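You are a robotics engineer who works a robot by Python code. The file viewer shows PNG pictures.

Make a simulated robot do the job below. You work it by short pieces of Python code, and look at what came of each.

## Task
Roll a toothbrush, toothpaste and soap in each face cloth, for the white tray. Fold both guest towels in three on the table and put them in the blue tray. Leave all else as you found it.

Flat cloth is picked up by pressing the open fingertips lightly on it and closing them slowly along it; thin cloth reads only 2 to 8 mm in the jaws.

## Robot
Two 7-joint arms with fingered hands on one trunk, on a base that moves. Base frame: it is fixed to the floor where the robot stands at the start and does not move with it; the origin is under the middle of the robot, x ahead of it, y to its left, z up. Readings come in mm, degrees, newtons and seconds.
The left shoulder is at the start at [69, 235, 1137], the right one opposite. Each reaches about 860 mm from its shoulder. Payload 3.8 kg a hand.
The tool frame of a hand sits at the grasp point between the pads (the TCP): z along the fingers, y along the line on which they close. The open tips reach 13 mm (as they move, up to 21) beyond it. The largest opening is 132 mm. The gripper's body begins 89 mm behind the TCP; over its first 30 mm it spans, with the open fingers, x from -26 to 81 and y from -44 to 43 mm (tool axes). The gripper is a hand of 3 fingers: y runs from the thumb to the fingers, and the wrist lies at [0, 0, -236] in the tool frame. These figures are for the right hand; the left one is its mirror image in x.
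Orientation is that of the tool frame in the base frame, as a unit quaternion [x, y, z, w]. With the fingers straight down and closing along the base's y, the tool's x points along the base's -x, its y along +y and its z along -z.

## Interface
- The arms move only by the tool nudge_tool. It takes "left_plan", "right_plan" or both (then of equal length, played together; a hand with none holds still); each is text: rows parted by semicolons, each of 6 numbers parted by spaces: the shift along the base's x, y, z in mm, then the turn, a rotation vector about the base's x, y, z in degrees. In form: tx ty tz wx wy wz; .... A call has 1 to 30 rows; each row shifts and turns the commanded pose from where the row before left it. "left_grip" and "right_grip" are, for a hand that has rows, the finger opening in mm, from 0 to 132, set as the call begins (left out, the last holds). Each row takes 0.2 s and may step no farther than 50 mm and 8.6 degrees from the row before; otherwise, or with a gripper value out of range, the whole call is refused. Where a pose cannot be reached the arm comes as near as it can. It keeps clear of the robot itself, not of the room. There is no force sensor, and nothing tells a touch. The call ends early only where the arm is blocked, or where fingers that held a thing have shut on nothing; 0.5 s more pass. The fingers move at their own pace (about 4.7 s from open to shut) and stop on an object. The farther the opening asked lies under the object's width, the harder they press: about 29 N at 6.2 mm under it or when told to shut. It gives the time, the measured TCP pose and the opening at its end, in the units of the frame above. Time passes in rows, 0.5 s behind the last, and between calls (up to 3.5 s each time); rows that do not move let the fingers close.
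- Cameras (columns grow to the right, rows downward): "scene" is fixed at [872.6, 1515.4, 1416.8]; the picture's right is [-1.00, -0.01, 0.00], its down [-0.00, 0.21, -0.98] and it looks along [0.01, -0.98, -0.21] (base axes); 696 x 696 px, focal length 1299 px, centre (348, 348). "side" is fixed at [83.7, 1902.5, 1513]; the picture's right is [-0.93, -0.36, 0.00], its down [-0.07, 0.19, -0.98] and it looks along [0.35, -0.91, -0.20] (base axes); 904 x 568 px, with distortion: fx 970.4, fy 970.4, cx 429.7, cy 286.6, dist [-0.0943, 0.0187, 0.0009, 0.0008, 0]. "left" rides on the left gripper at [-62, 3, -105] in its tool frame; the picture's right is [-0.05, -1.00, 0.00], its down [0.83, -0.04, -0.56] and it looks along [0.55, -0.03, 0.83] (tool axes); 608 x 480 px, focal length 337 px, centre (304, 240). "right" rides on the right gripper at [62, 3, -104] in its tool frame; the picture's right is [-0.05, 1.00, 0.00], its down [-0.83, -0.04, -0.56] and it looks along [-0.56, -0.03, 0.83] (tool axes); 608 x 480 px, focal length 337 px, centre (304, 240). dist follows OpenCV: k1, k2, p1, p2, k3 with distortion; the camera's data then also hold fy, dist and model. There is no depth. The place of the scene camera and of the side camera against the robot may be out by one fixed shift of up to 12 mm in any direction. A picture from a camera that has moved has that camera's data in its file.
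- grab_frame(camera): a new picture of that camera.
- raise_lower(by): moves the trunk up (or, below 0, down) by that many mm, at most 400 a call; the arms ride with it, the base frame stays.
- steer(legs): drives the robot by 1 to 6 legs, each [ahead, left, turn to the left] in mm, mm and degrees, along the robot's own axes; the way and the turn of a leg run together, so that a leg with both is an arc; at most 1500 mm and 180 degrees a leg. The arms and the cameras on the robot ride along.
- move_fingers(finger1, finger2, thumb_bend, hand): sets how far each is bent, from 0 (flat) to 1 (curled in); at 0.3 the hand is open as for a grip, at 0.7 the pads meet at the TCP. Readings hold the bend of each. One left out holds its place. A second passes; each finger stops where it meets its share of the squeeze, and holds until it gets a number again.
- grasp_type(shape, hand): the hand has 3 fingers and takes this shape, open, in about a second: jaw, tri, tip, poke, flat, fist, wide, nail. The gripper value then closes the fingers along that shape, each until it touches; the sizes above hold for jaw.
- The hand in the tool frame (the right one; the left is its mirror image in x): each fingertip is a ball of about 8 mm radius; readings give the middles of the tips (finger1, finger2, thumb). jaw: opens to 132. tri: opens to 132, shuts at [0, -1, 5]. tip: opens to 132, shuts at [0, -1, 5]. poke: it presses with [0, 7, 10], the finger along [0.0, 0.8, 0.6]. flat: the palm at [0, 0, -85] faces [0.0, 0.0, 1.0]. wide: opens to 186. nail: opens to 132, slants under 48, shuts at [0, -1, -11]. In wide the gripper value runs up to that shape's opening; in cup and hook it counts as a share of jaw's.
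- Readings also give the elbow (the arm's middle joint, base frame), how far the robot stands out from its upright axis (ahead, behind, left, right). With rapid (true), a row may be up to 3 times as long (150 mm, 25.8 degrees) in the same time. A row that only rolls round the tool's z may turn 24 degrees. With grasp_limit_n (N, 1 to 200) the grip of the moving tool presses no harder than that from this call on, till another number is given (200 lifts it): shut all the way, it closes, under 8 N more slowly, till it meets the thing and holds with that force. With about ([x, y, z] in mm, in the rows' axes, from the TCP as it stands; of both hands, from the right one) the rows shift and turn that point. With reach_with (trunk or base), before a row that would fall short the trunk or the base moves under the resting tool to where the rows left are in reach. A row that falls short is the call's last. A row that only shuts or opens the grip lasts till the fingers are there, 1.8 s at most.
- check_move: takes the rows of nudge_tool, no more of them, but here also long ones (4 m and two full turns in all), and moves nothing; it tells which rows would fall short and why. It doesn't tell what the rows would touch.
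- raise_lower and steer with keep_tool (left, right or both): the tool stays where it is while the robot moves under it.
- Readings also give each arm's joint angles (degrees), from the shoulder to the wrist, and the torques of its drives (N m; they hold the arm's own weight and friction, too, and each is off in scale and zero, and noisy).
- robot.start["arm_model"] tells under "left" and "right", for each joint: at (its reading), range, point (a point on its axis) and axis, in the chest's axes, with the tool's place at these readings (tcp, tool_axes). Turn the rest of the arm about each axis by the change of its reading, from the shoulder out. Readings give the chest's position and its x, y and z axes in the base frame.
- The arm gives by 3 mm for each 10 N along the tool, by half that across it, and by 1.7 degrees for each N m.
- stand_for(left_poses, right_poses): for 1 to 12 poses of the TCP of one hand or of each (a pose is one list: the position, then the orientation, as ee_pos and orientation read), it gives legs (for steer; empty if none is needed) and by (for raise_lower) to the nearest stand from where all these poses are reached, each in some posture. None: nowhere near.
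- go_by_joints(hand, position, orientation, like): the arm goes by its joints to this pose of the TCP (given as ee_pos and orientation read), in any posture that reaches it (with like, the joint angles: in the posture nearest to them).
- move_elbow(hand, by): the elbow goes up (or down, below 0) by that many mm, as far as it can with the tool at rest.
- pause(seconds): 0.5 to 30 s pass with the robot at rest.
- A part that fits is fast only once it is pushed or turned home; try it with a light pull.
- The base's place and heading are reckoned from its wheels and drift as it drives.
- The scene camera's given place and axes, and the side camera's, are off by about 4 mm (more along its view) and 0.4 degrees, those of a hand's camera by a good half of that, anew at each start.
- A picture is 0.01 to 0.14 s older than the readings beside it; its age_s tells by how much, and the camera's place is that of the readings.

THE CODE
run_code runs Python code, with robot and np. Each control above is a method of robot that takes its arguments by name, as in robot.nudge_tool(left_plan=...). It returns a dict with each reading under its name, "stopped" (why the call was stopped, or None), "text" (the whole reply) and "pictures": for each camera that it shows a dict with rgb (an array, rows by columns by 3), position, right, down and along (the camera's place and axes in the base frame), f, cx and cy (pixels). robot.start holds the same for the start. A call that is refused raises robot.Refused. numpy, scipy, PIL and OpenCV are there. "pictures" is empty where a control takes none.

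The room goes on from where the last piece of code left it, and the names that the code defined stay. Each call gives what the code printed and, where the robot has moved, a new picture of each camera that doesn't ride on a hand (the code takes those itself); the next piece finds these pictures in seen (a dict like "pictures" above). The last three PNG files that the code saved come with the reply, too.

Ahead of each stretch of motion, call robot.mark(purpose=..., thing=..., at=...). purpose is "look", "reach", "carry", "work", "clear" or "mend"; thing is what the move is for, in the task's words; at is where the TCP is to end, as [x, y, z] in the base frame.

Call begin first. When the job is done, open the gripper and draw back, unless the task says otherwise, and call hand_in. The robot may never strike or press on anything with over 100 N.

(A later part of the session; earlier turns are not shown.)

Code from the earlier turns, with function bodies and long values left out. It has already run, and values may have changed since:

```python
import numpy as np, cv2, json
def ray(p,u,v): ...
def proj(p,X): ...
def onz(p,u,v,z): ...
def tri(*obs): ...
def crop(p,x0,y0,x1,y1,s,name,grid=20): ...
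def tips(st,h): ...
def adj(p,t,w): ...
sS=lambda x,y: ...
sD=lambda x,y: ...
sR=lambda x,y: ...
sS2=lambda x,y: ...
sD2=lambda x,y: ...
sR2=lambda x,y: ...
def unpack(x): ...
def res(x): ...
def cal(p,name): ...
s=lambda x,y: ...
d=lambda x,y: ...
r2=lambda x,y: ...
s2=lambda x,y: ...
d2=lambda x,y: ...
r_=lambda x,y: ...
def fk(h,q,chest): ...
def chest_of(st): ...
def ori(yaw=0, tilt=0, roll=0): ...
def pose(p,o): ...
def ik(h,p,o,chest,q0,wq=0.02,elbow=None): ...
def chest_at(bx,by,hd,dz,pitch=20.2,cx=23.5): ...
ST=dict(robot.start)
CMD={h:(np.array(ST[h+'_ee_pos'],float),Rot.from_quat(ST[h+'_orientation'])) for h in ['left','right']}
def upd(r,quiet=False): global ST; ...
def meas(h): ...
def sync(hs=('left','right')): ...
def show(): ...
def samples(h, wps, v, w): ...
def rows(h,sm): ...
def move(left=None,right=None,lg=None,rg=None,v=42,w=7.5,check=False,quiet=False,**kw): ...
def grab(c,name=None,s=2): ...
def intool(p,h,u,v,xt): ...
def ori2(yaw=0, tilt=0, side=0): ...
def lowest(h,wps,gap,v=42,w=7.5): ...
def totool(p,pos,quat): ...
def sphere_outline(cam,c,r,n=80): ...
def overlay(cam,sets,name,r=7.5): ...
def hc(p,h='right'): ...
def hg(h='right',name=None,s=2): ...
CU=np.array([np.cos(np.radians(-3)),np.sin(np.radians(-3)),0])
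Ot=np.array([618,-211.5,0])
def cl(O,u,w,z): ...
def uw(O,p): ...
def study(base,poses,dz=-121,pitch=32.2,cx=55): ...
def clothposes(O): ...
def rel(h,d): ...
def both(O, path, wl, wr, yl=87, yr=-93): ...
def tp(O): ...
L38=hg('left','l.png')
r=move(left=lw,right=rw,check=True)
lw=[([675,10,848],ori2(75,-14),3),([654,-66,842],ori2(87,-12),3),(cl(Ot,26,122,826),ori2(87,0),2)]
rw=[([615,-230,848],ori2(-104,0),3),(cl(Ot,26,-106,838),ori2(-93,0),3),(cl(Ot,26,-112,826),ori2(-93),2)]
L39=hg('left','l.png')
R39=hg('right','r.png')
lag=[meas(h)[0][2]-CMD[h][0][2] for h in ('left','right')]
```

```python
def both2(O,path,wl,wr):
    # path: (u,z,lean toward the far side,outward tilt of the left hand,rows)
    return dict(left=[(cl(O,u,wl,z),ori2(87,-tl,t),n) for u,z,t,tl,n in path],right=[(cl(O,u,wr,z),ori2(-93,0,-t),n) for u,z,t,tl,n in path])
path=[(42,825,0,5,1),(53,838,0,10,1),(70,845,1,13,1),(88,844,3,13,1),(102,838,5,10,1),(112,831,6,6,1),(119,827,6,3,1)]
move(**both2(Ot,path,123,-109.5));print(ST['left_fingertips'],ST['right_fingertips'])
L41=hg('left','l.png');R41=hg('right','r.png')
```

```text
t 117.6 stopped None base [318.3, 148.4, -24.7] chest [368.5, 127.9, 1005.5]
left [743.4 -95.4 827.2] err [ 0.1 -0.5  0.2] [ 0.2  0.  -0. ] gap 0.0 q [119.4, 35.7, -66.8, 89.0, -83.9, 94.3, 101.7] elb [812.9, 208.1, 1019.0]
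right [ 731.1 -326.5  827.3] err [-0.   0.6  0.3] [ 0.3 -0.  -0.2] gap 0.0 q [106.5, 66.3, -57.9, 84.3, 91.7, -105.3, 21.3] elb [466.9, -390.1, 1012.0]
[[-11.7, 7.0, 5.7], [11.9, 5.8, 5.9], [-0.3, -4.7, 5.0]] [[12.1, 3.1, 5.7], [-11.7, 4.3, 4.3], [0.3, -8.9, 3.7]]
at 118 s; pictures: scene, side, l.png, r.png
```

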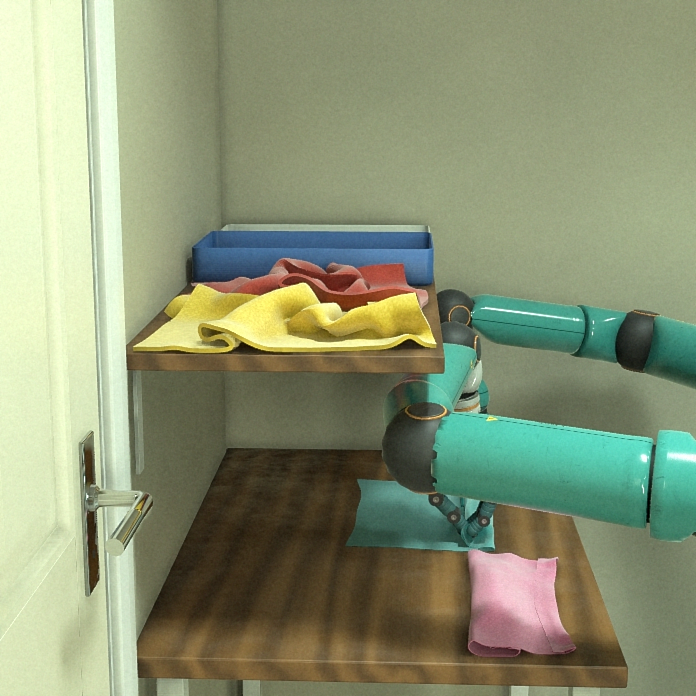

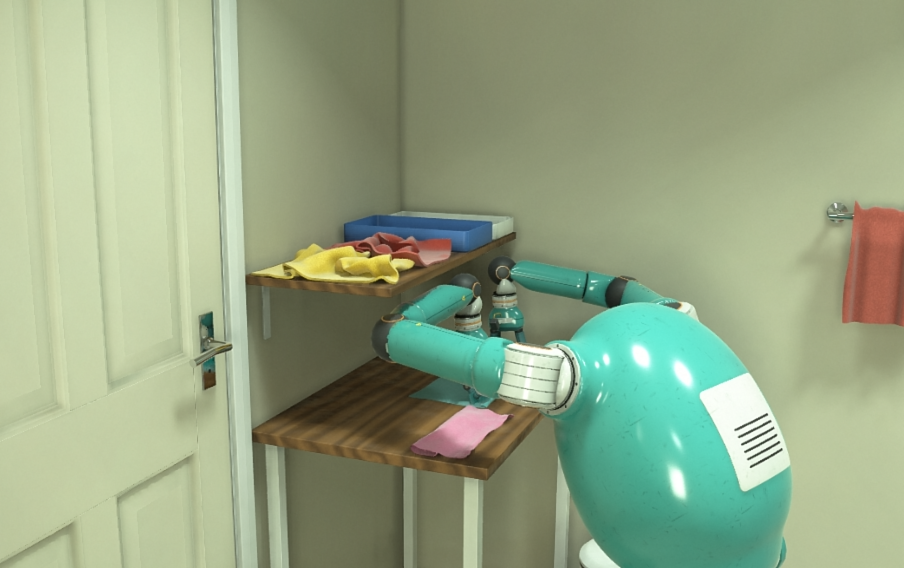

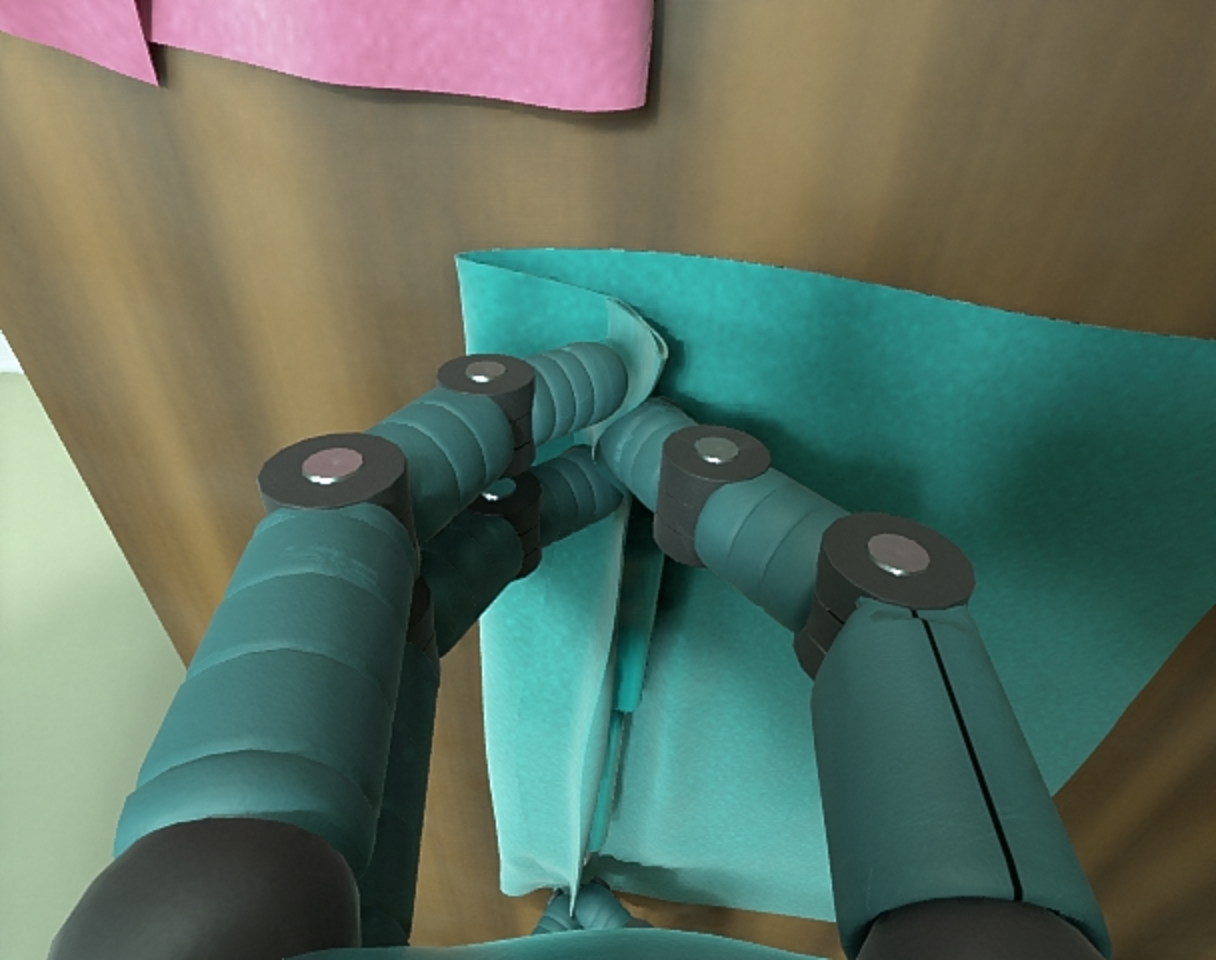

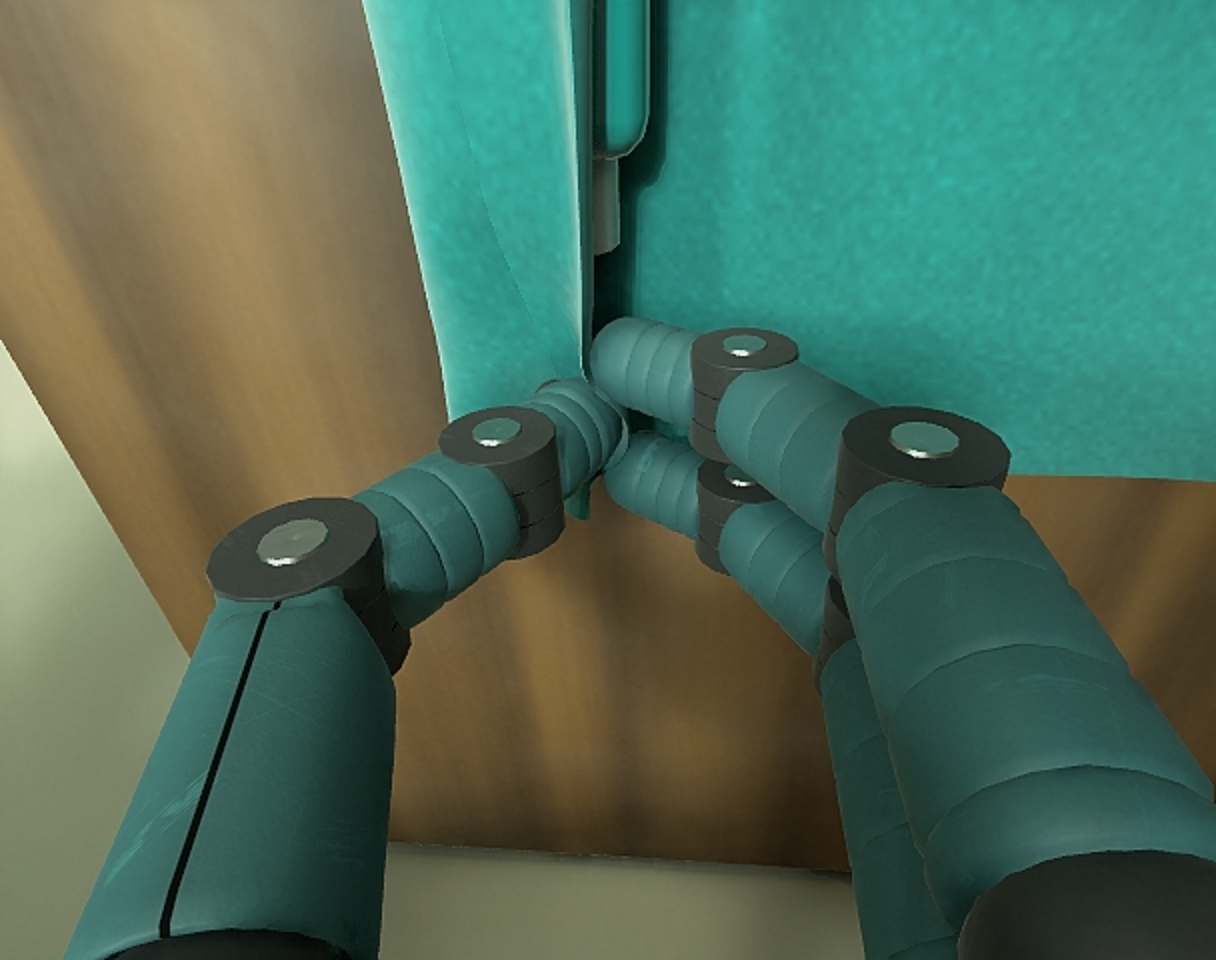

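```python
robot.mark(purpose='reach',thing='teal face cloth',at=cl(Ot,250,-110,815).tolist())
move(**both2(Ot,[(120,826,6,3,1),(131,825,5,2,2),(165,825,2,0,2),(248,824,0,0,3)],120,-110),lg=27,rg=27)
L42=hg('left','l.png');R42=hg('right','r.png');S42=cal(grab('scene'),'scene');crop(S42,330,440,570,580,6,'a.png',10)
```

```text
t 119.7 stopped None base [318.4, 148.4, -24.7] chest [368.6, 128.0, 1005.6]
left [ 872.1 -104.   824.4] err [0.2 0.6 0.4] [-0.1  0.2 -0.2] gap 27.4 q [122.6, 32.3, -70.6, 62.8, -89.6, 95.8, 79.1] elb [803.2, 186.1, 1029.9]
right [ 860.5 -333.7  825.3] err [0.6 0.6 1.3] [0.  0.2 0.1] gap 26.7 q [116.8, 44.8, -62.5, 44.6, 82.3, -99.0, 3.2] elb [566.0, -306.1, 1019.9]
at 120 s; pictures: scene, side, l.png, r.png, a.png
```

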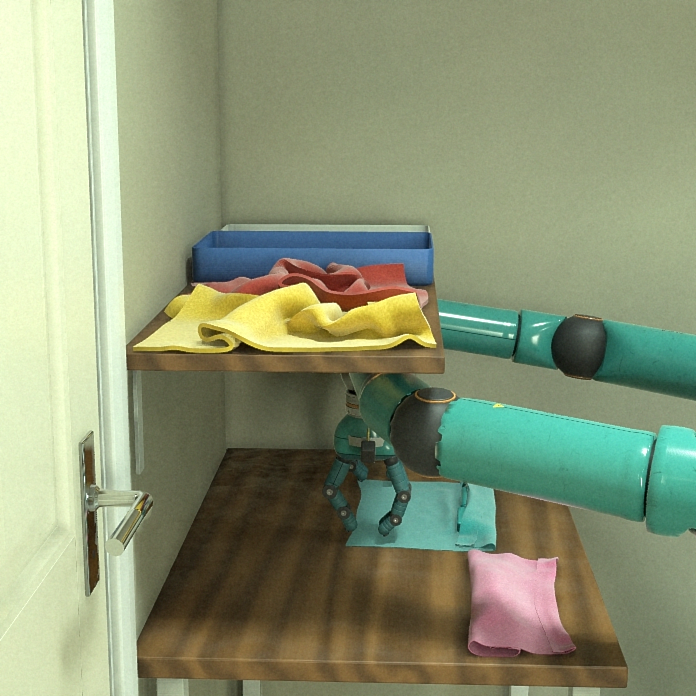

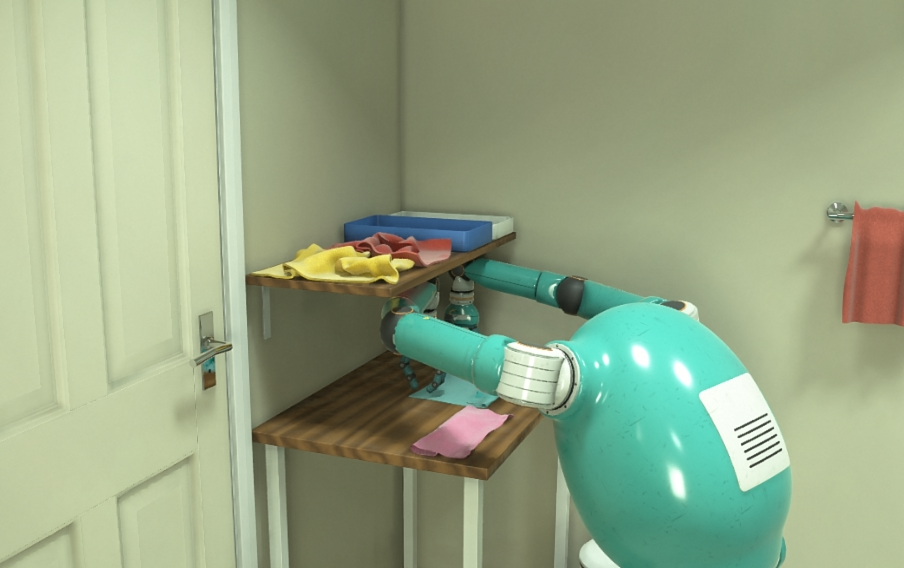

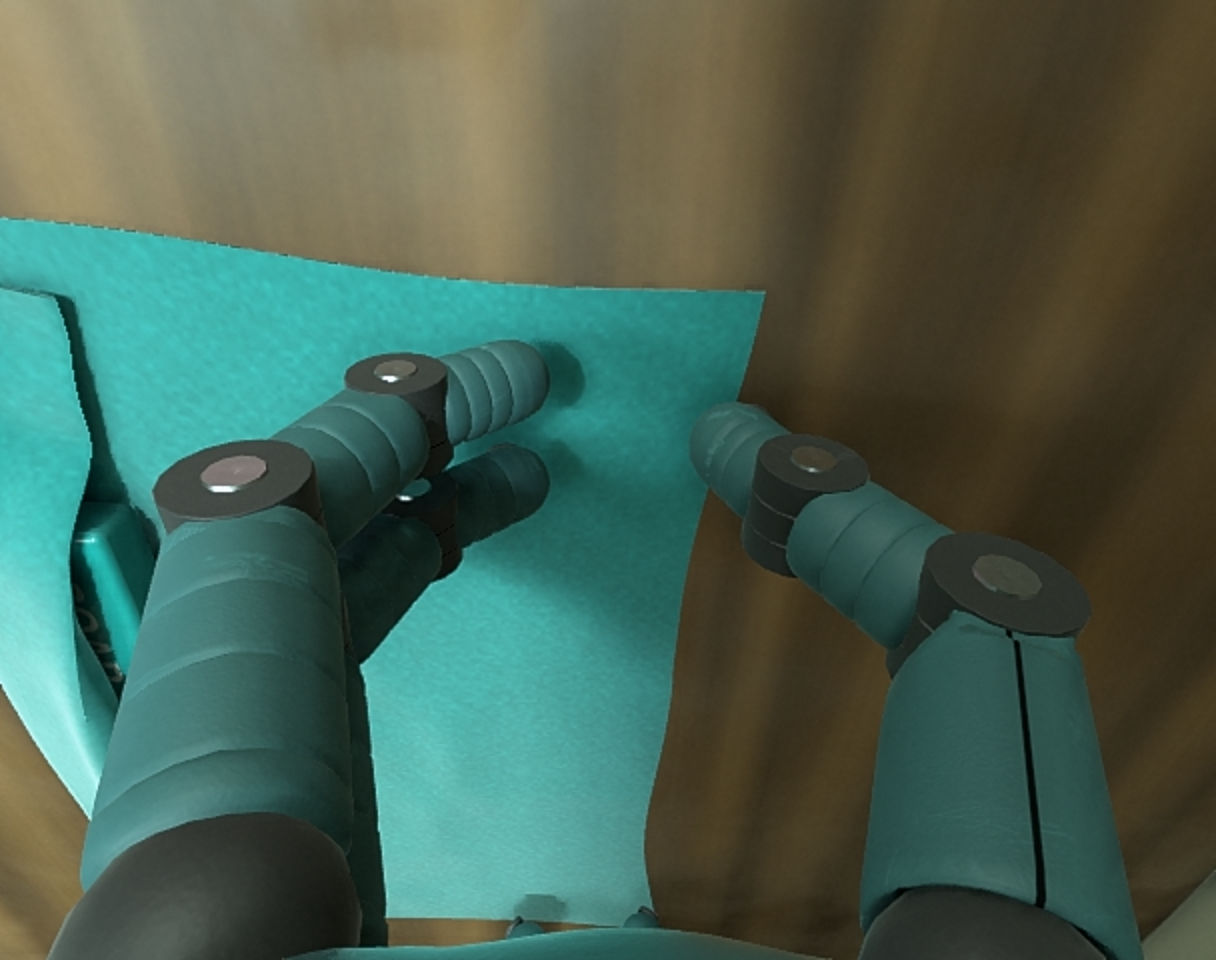

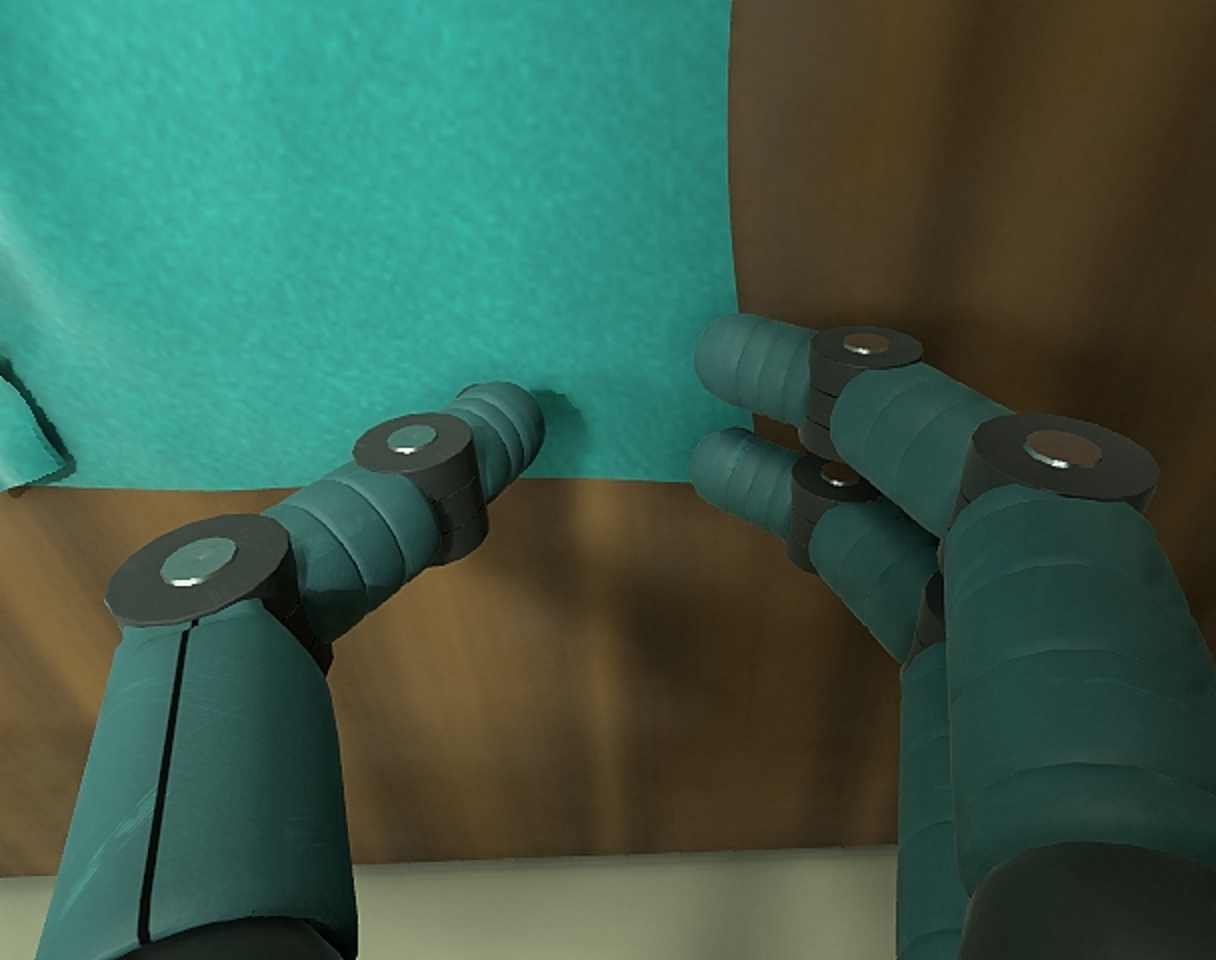

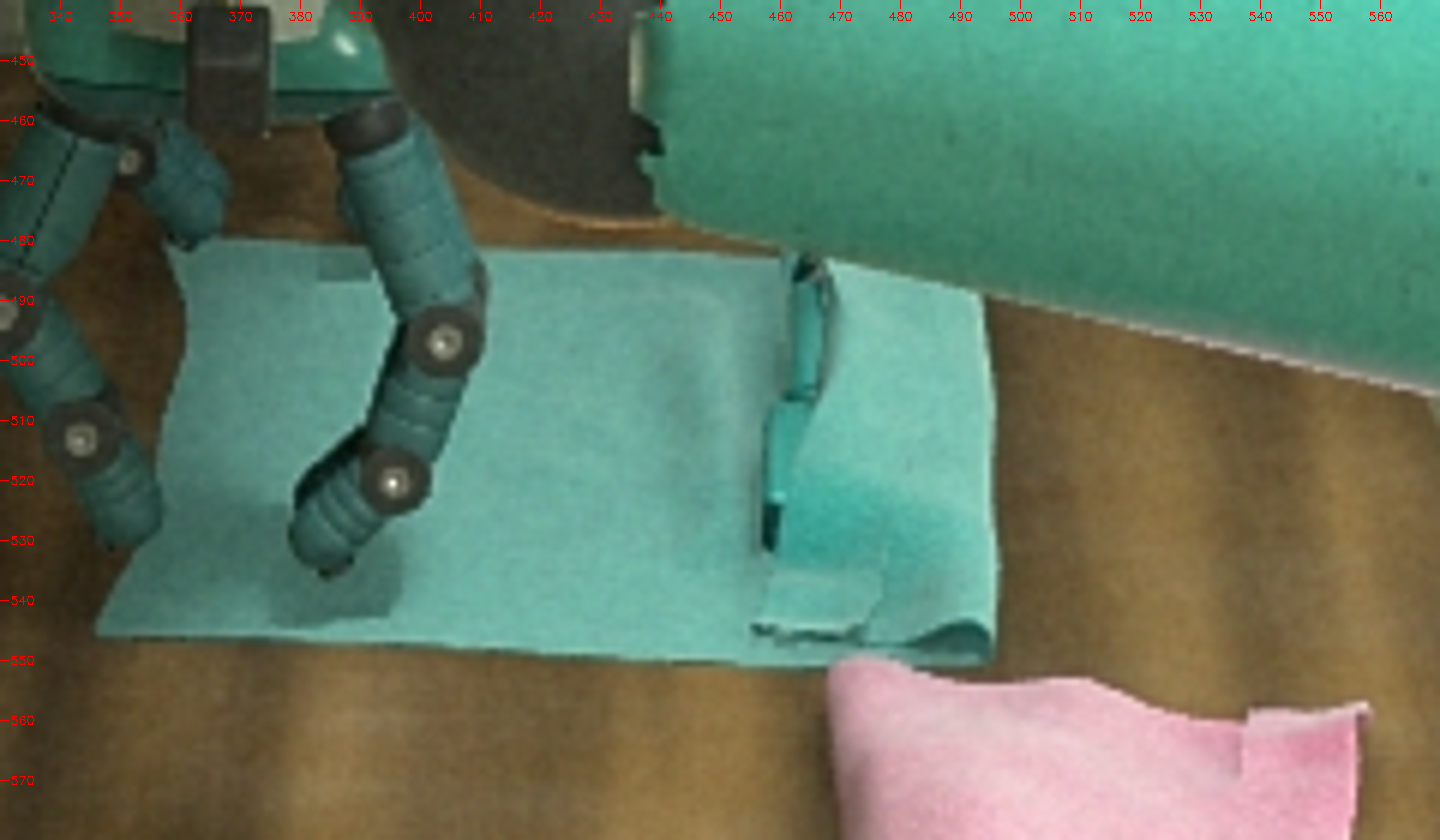

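```python
print([uw(Ot,onz(L42,u/2,v/2,801.5)) for u,v in [(765,292),(742,400),(708,495)]],[uw(Ot,onz(R42,u/2,v/2,801.5)) for u,v in [(738,312),(755,425),(690,483)]],'far face',uw(Ot,onz(L42,125/2,503/2,802)))
move(left=[(cl(Ot,248,122,816),None,1),(cl(Ot,248,122,812),None,2)],right=[(cl(Ot,248,-109,816),None,1),(cl(Ot,248,-109,812),None,2)])
lag=[meas(h)[0][2]-CMD[h][0][2] for h in ('left','right')]
if min(lag)>1.0 and max(lag)<4.5:
    robot.mark(purpose='work',thing='teal face cloth',at=cl(Ot,30,-109,821).tolist())
    move(left=[(rel('left',CU*-12),None,6),(None,None,2)],right=[(rel('right',CU*-12),None,6),(None,None,2)],lg=0,rg=0,grasp_limit_n=7)
    print(ST['left_fingertips'],ST['right_fingertips'])
L43=hg('left','l.png');R43=hg('right','r.png')
def simulate(h,wps,v=42,w=7.5,chest=None):
    q=np.array(ST[h+'_joint angles'],float);ch=chest or chest_of(ST)
    for p,o in samples(h,wps,v,w):
        q,e,el=ik(h,p,o,ch,q);print('  ',h,p.round(0),'err %.1f'%e,q.round(0),'elb',el.round(0),'wr',(p+o.apply([0,0,-236])).round(0))
path=[(232,821,-6,5,1),(224,834,-12,11,1),(211,850,-18,17,1),(190,868,-22,23,1),(160,882,-22,27,1),(128,888,-20,29,1),(96,884,-17,29,1),(68,870,-13,26,1),(50,851,-10,20,1),(38,834,-7,13,1),(31,824,-5,6,1),(29,821,-4,2,1)]
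b=both2(Ot,path,122.5,-109.5)
simulate('left',b['left']);simulate('right',b['right'])
```

```text
[array([276.6, 146. , 801.5]), array([275.8, 122. , 801.5]), array([271.7,  96.4, 801.5])] [array([271.6, -97.1, 801.5]), array([ 276.8, -122.9,  801.5]), array([ 262.9, -137.5,  801.5])] far face [131.5  87.4 802. ]
t 120.7 stopped None base [318.3, 148.4, -24.7] chest [368.3, 128.0, 1005.7]
left [ 871.8 -102.1  813.5] err [-0.2  0.5  1.5] [-0.1 -0.1 -0.1] gap 27.5 q [121.5, 32.6, -71.0, 64.0, -90.3, 94.8, 79.6] elb [805.0, 189.0, 1023.9]
right [ 859.9 -333.   814.4] err [-0.1  0.3  2.4] [-0.2  0.   0.1] gap 27.0 q [115.5, 45.0, -62.3, 45.9, 82.0, -97.9, 4.0] elb [564.0, -309.0, 1014.0]
t 122.8 stopped None base [318.3, 148.4, -24.7] chest [368.1, 128.3, 1005.6]
left [ 859.9 -101.9  814.6] err [-0.2  0.1  2.6] [-0.2 -0.2 -0.1] gap 0.0 q [121.3, 33.1, -70.8, 67.1, -90.1, 94.9, 82.2] elb [806.0, 192.1, 1024.0]
right [ 848.4 -331.5  815.6] err [0.4 1.2 3.6] [-0.1 -0.2  0.2] gap 0.0 q [113.9, 48.1, -61.4, 52.2, 82.5, -98.4, 6.8] elb [551.9, -323.2, 1011.2]
[[-12.0, 5.2, 6.2], [12.0, 4.9, 6.1], [0.3, -7.2, 5.0]] [[11.8, 5.8, 6.0], [-12.2, 4.4, 6.7], [0.6, -5.9, 5.4]]
   left [ 856. -101.  821.] err 0.0 [120.  38. -70.  79. -95.  90.  89.] elb [ 816.  218. 1026.] wr [ 833.  -80. 1055.]
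   left [ 848. -101.  834.] err 0.0 [ 120.   42.  -69.   91. -100.   87.   98.] elb [ 823.  242. 1028.] wr [ 801.  -54. 1061.]
   left [ 835. -100.  850.] err 0.0 [ 119.   46.  -68.  101. -107.   85.  107.] elb [ 827.  260. 1031.] wr [ 766.  -31. 1065.]
   left [814. -99. 868.] err 0.0 [ 119.   48.  -67.  111. -113.   84.  116.] elb [ 828.  271. 1033.] wr [ 730.   -9. 1069.]
   left [784. -98. 882.] err 0.0 [ 119.   48.  -65.  117. -114.   85.  123.] elb [ 829.  274. 1035.] wr [ 701.    6. 1077.]
   left [752. -96. 888.] err 0.0 [ 119.   47.  -64.  121. -113.   86.  127.] elb [ 828.  270. 1036.] wr [ 677.   16. 1082.]
   left [720. -94. 884.] err 0.0 [ 119.   46.  -63.  124. -112.   86.  131.] elb [ 826.  261. 1034.] wr [ 657.   19. 1081.]
   left [692. -93. 870.] err 0.0 [ 119.   43.  -63.  124. -108.   87.  132.] elb [ 824.  246. 1029.] wr [ 645.   11. 1077.]
   left [674. -92. 851.] err 0.0 [ 120.   39.  -65.  120. -104.   89.  131.] elb [ 818.  224. 1026.] wr [ 638.  -10. 1069.]
   left [662. -91. 834.] err 0.0 [120.  35. -66. 115. -99.  92. 128.] elb [ 810.  203. 1022.] wr [ 636.  -37. 1062.]
   left [655. -91. 824.] err 0.0 [121.  31. -68. 109. -94.  95. 126.] elb [ 801.  182. 1021.] wr [ 636.  -65. 1058.]
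   left [653. -91. 821.] err 0.0 [122.  29. -69. 105. -91.  97. 124.] elb [ 795.  170. 1022.] wr [ 637.  -82. 1056.]
   right [ 844. -333.  821.] err 0.0 [111.  54. -59.  64.  82. -94.  12.] elb [ 525. -349. 1007.] wr [ 819. -332. 1056.]
   right [ 836. -333.  834.] err 0.0 [108.  60. -56.  75.  82. -90.  16.] elb [ 496. -371. 1006.] wr [ 787. -330. 1065.]
   right [ 823. -332.  850.] err 0.0 [105.  66. -54.  85.  82. -86.  21.] elb [ 465. -390. 1008.] wr [ 750. -328. 1074.]
   right [ 802. -331.  868.] err 0.0 [103.  72. -51.  94.  83. -84.  24.] elb [ 434. -404. 1015.] wr [ 714. -326. 1087.]
   right [ 772. -329.  882.] err 0.0 [102.  77. -49. 100.  85. -85.  26.] elb [ 408. -413. 1024.] wr [ 684. -325. 1101.]
   right [ 740. -328.  888.] err 0.0 [101.  81. -48. 105.  89. -86.  27.] elb [ 386. -419. 1033.] wr [ 659. -323. 1110.]
   right [ 708. -326.  884.] err 0.0 [100.  85. -48. 109.  92. -88.  28.] elb [ 366. -422. 1039.] wr [ 639. -322. 1110.]
   right [ 680. -324.  870.] err 0.0 [ 98.  88. -48. 112.  94. -89.  29.] elb [ 352. -424. 1042.] wr [ 627. -322. 1100.]
   right [ 662. -323.  851.] err 0.0 [ 96.  89. -49. 114.  95. -89.  29.] elb [ 344. -425. 1040.] wr [ 621. -321. 1083.]
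   right [ 650. -323.  834.] err 0.0 [ 95.  89. -50. 115.  95. -89.  29.] elb [ 343. -426. 1036.] wr [ 621. -321. 1068.]
   right [ 643. -322.  824.] err 0.0 [ 94.  89. -51. 115.  95. -90.  29.] elb [ 344. -426. 1034.] wr [ 623. -321. 1059.]
   right [ 641. -322.  821.] err 0.0 [ 94.  88. -51. 115.  95. -91.  29.] elb [ 345. -426. 1032.] wr [ 625. -322. 1056.]
at 123 s; pictures: scene, side, l.png, r.png
```

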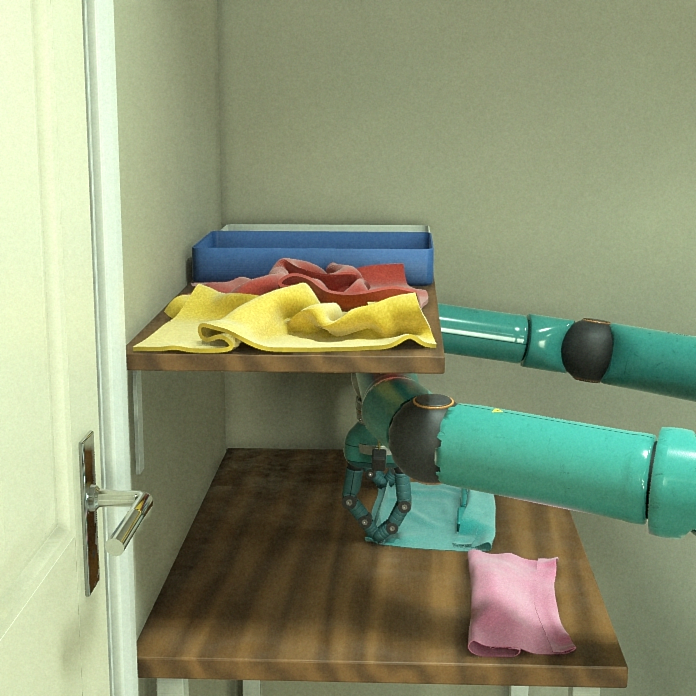

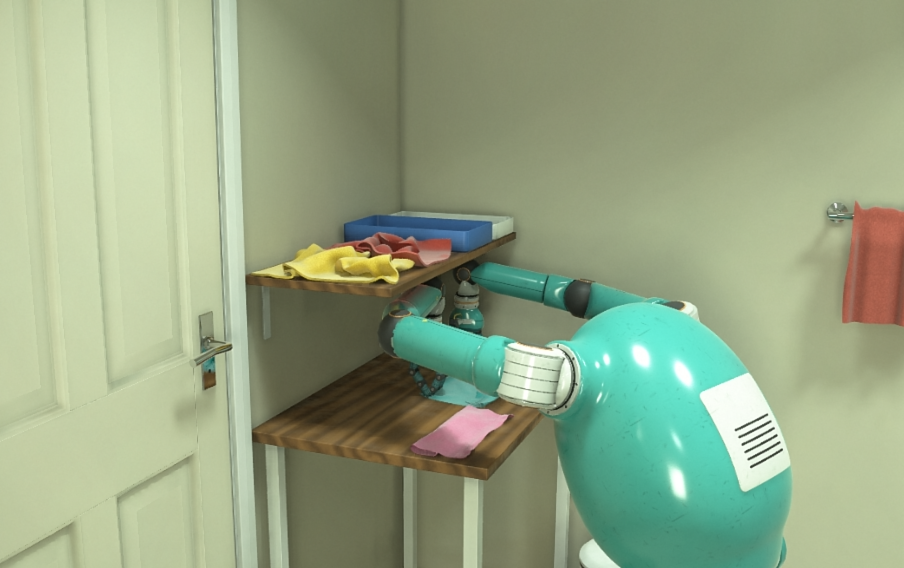

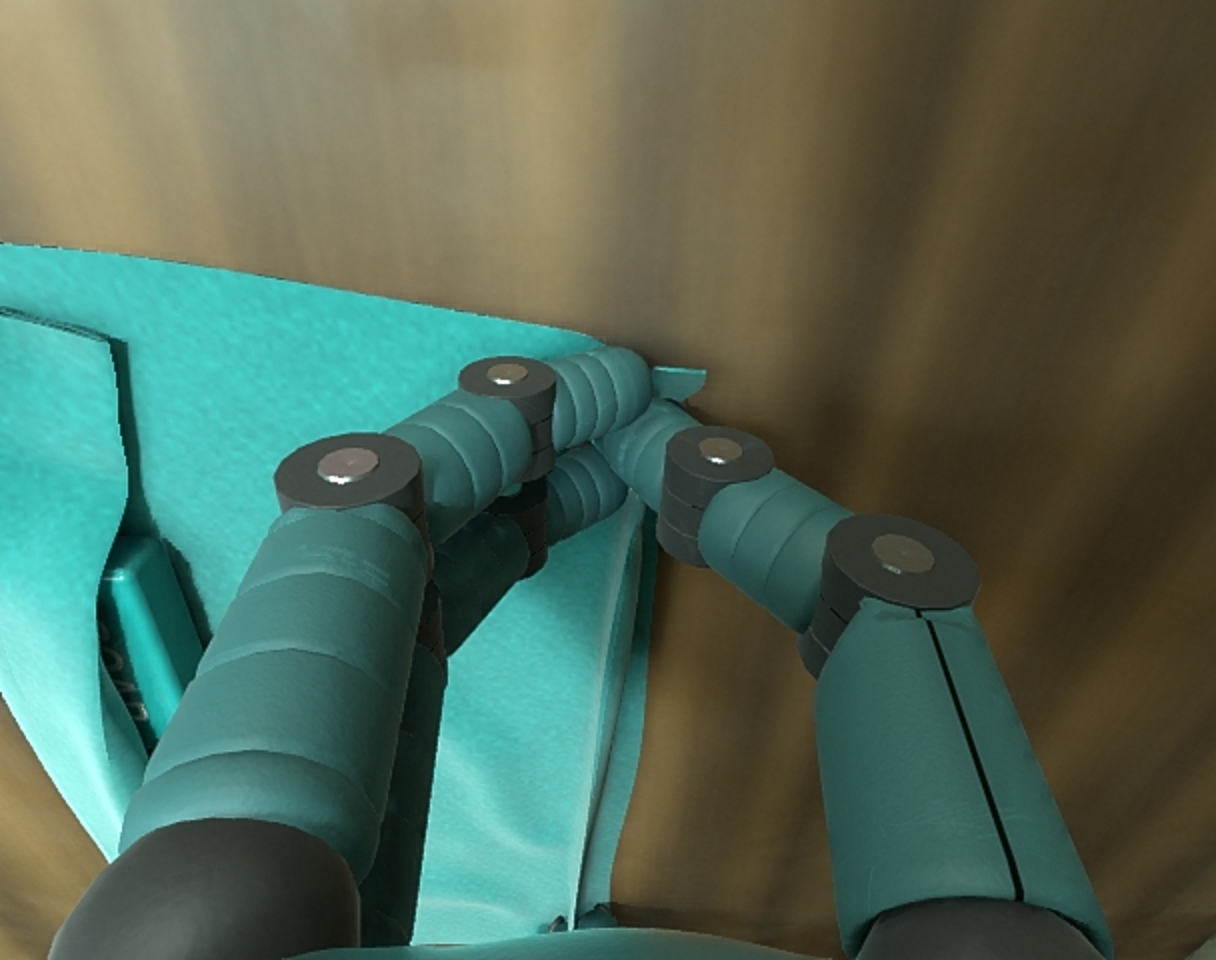

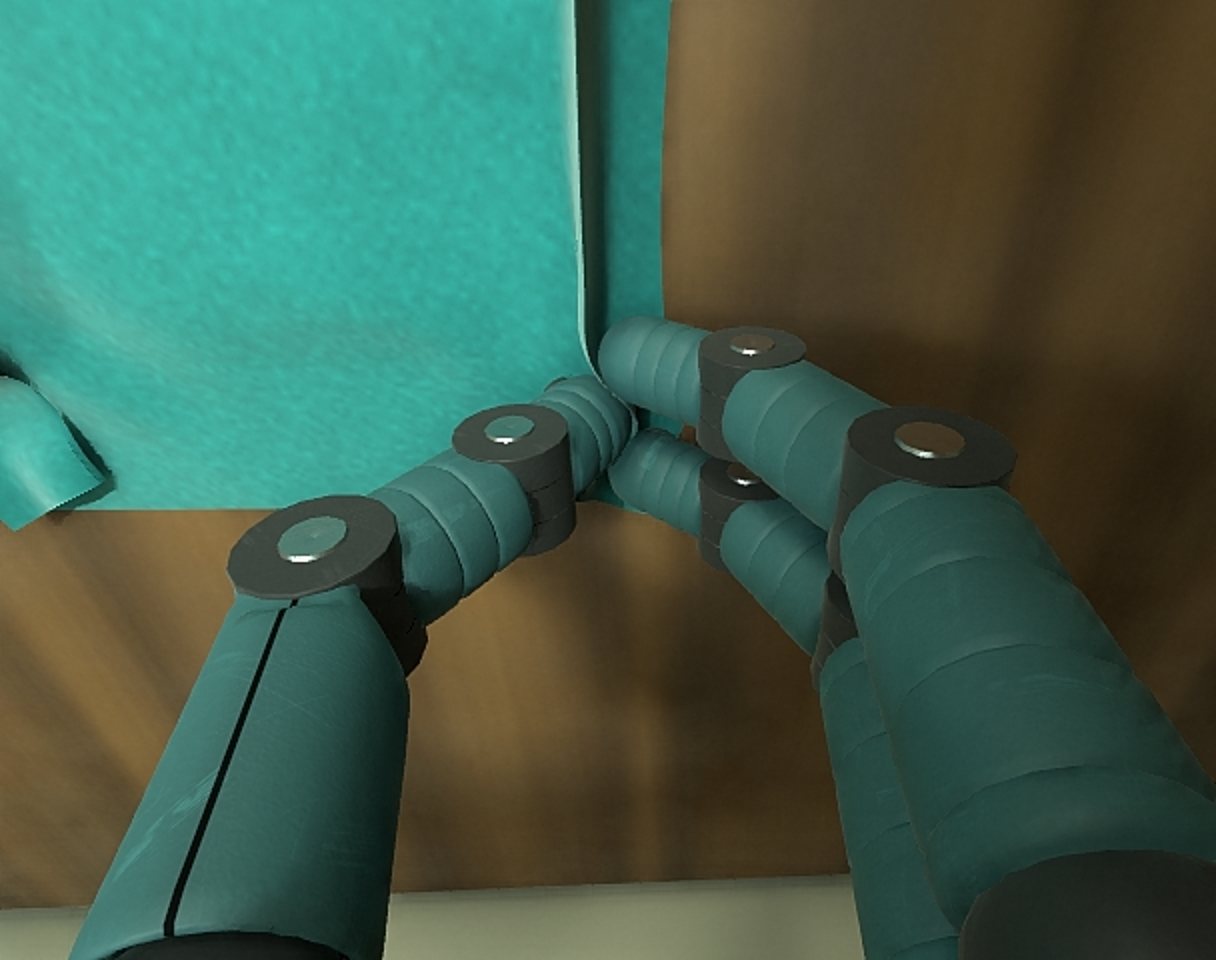

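```python
move(**both2(Ot,path[:4],122.5,-109.5));print(ST['left_fingertips'],ST['right_fingertips'])
L44=hg('left','l.png')
```

```text
t 124.2 stopped None base [318.3, 148.4, -24.7] chest [368.6, 127.8, 1005.1]
left [813.9 -98.5 868.5] err [-0.3  0.6  0.5] [-0.  -0.1  0.1] gap 0.0 q [120.2, 48.1, -68.5, 111.1, -112.3, 83.3, 117.2] elb [827.9, 272.0, 1040.0]
right [ 802.  -330.4  867.7] err [-0.   0.4 -0.3] [-0.  -0.1  0.1] gap 0.0 q [103.9, 72.7, -52.7, 94.5, 83.3, -82.8, 24.1] elb [433.1, -404.8, 1018.1]
[[-12.8, 1.5, 4.4], [12.3, 5.0, 6.5], [-0.2, -5.4, 4.9]] [[11.8, 5.8, 6.0], [-12.2, 4.4, 6.7], [0.6, -5.9, 5.4]]
at 124 s; pictures: scene, side, l.png
```

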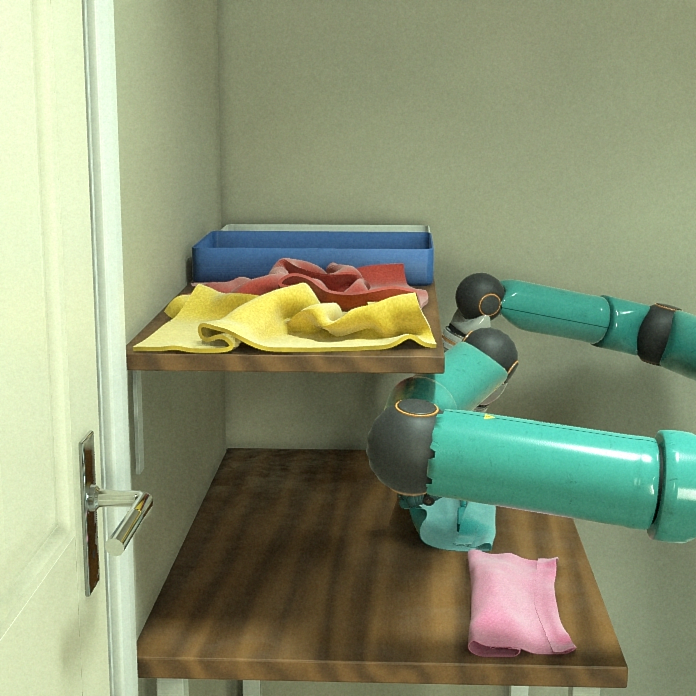

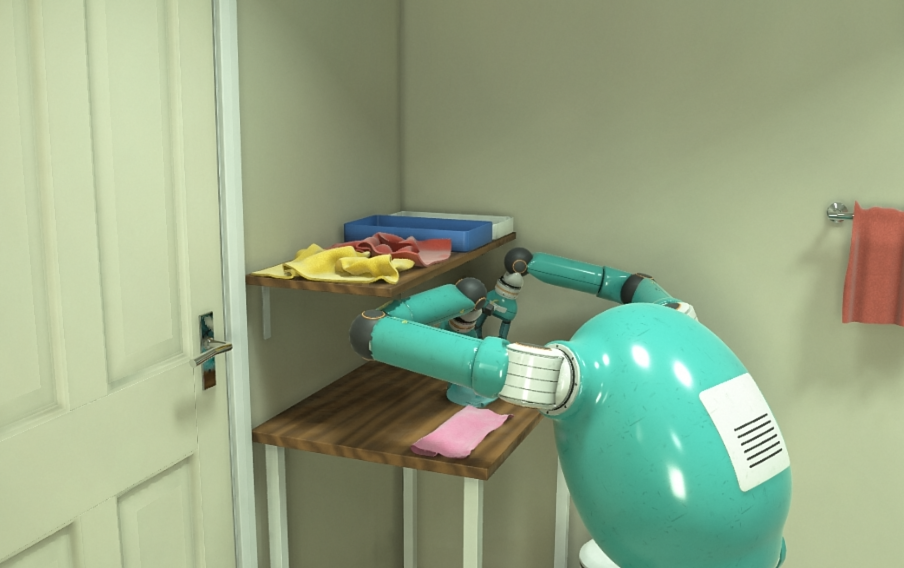

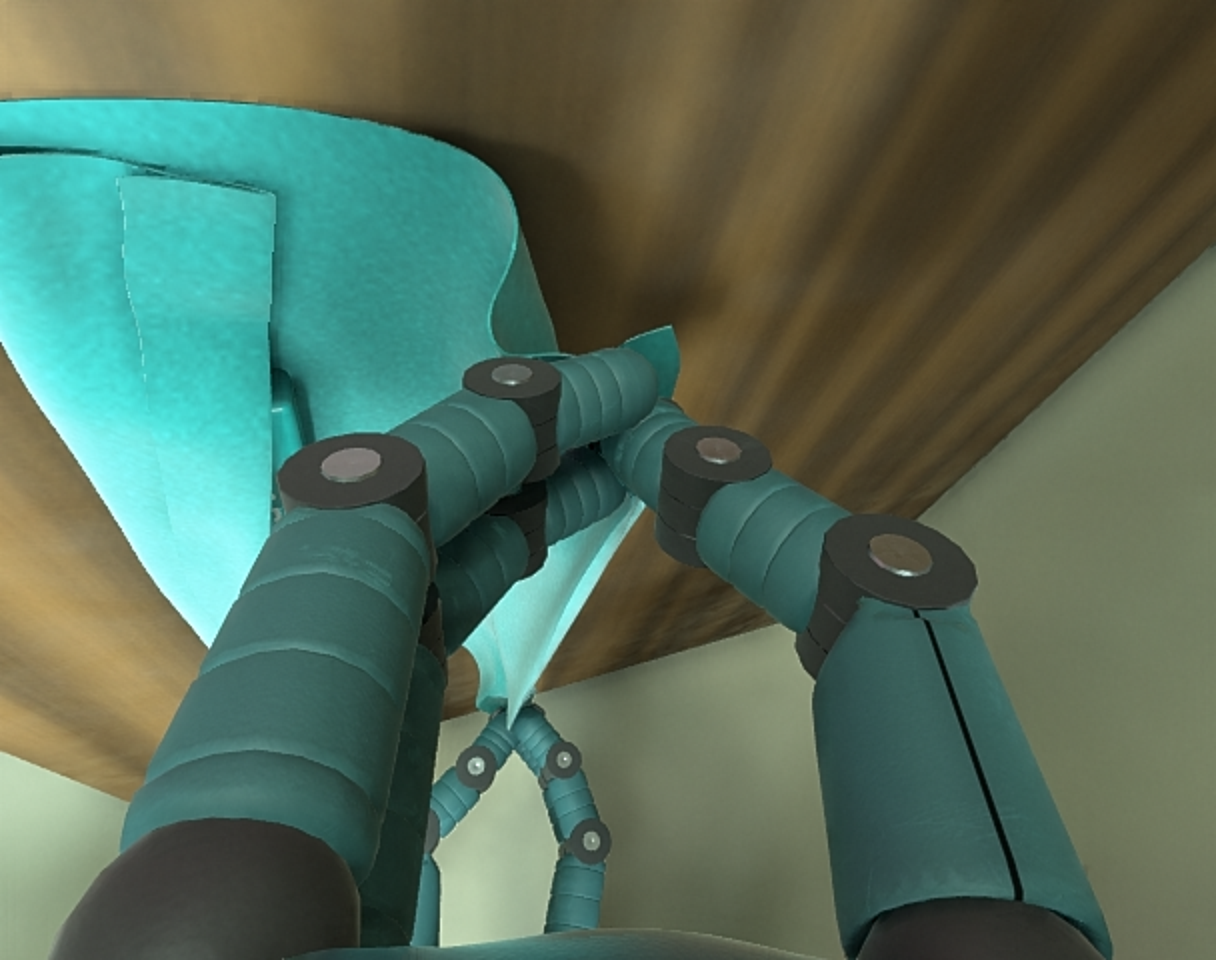

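```python
print(path)
print(meas('left'),meas('right'))
import inspect
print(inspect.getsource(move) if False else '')
p=grab('scene','s.png'); q=grab('side','d.png')
print([k for k in ST.keys()])
```

```text
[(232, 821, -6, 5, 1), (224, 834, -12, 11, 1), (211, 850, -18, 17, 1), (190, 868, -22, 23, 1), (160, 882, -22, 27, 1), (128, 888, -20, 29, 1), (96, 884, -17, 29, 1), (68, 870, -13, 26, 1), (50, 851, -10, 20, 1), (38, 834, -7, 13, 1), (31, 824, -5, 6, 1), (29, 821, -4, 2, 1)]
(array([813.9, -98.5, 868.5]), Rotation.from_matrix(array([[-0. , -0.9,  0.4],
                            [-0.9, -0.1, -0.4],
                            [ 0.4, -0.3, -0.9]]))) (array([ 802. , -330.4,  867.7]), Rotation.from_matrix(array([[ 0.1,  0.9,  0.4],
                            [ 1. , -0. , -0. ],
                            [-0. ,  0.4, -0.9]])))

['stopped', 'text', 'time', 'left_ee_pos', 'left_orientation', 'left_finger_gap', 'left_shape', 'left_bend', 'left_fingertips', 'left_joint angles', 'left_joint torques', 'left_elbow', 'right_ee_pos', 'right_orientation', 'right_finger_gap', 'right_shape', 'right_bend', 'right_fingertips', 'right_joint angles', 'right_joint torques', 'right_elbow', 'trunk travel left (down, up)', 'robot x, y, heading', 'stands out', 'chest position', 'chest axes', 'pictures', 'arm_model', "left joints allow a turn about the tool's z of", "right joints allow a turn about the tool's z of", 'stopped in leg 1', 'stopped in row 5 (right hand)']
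at 124 s; pictures: s.png, d.png
```

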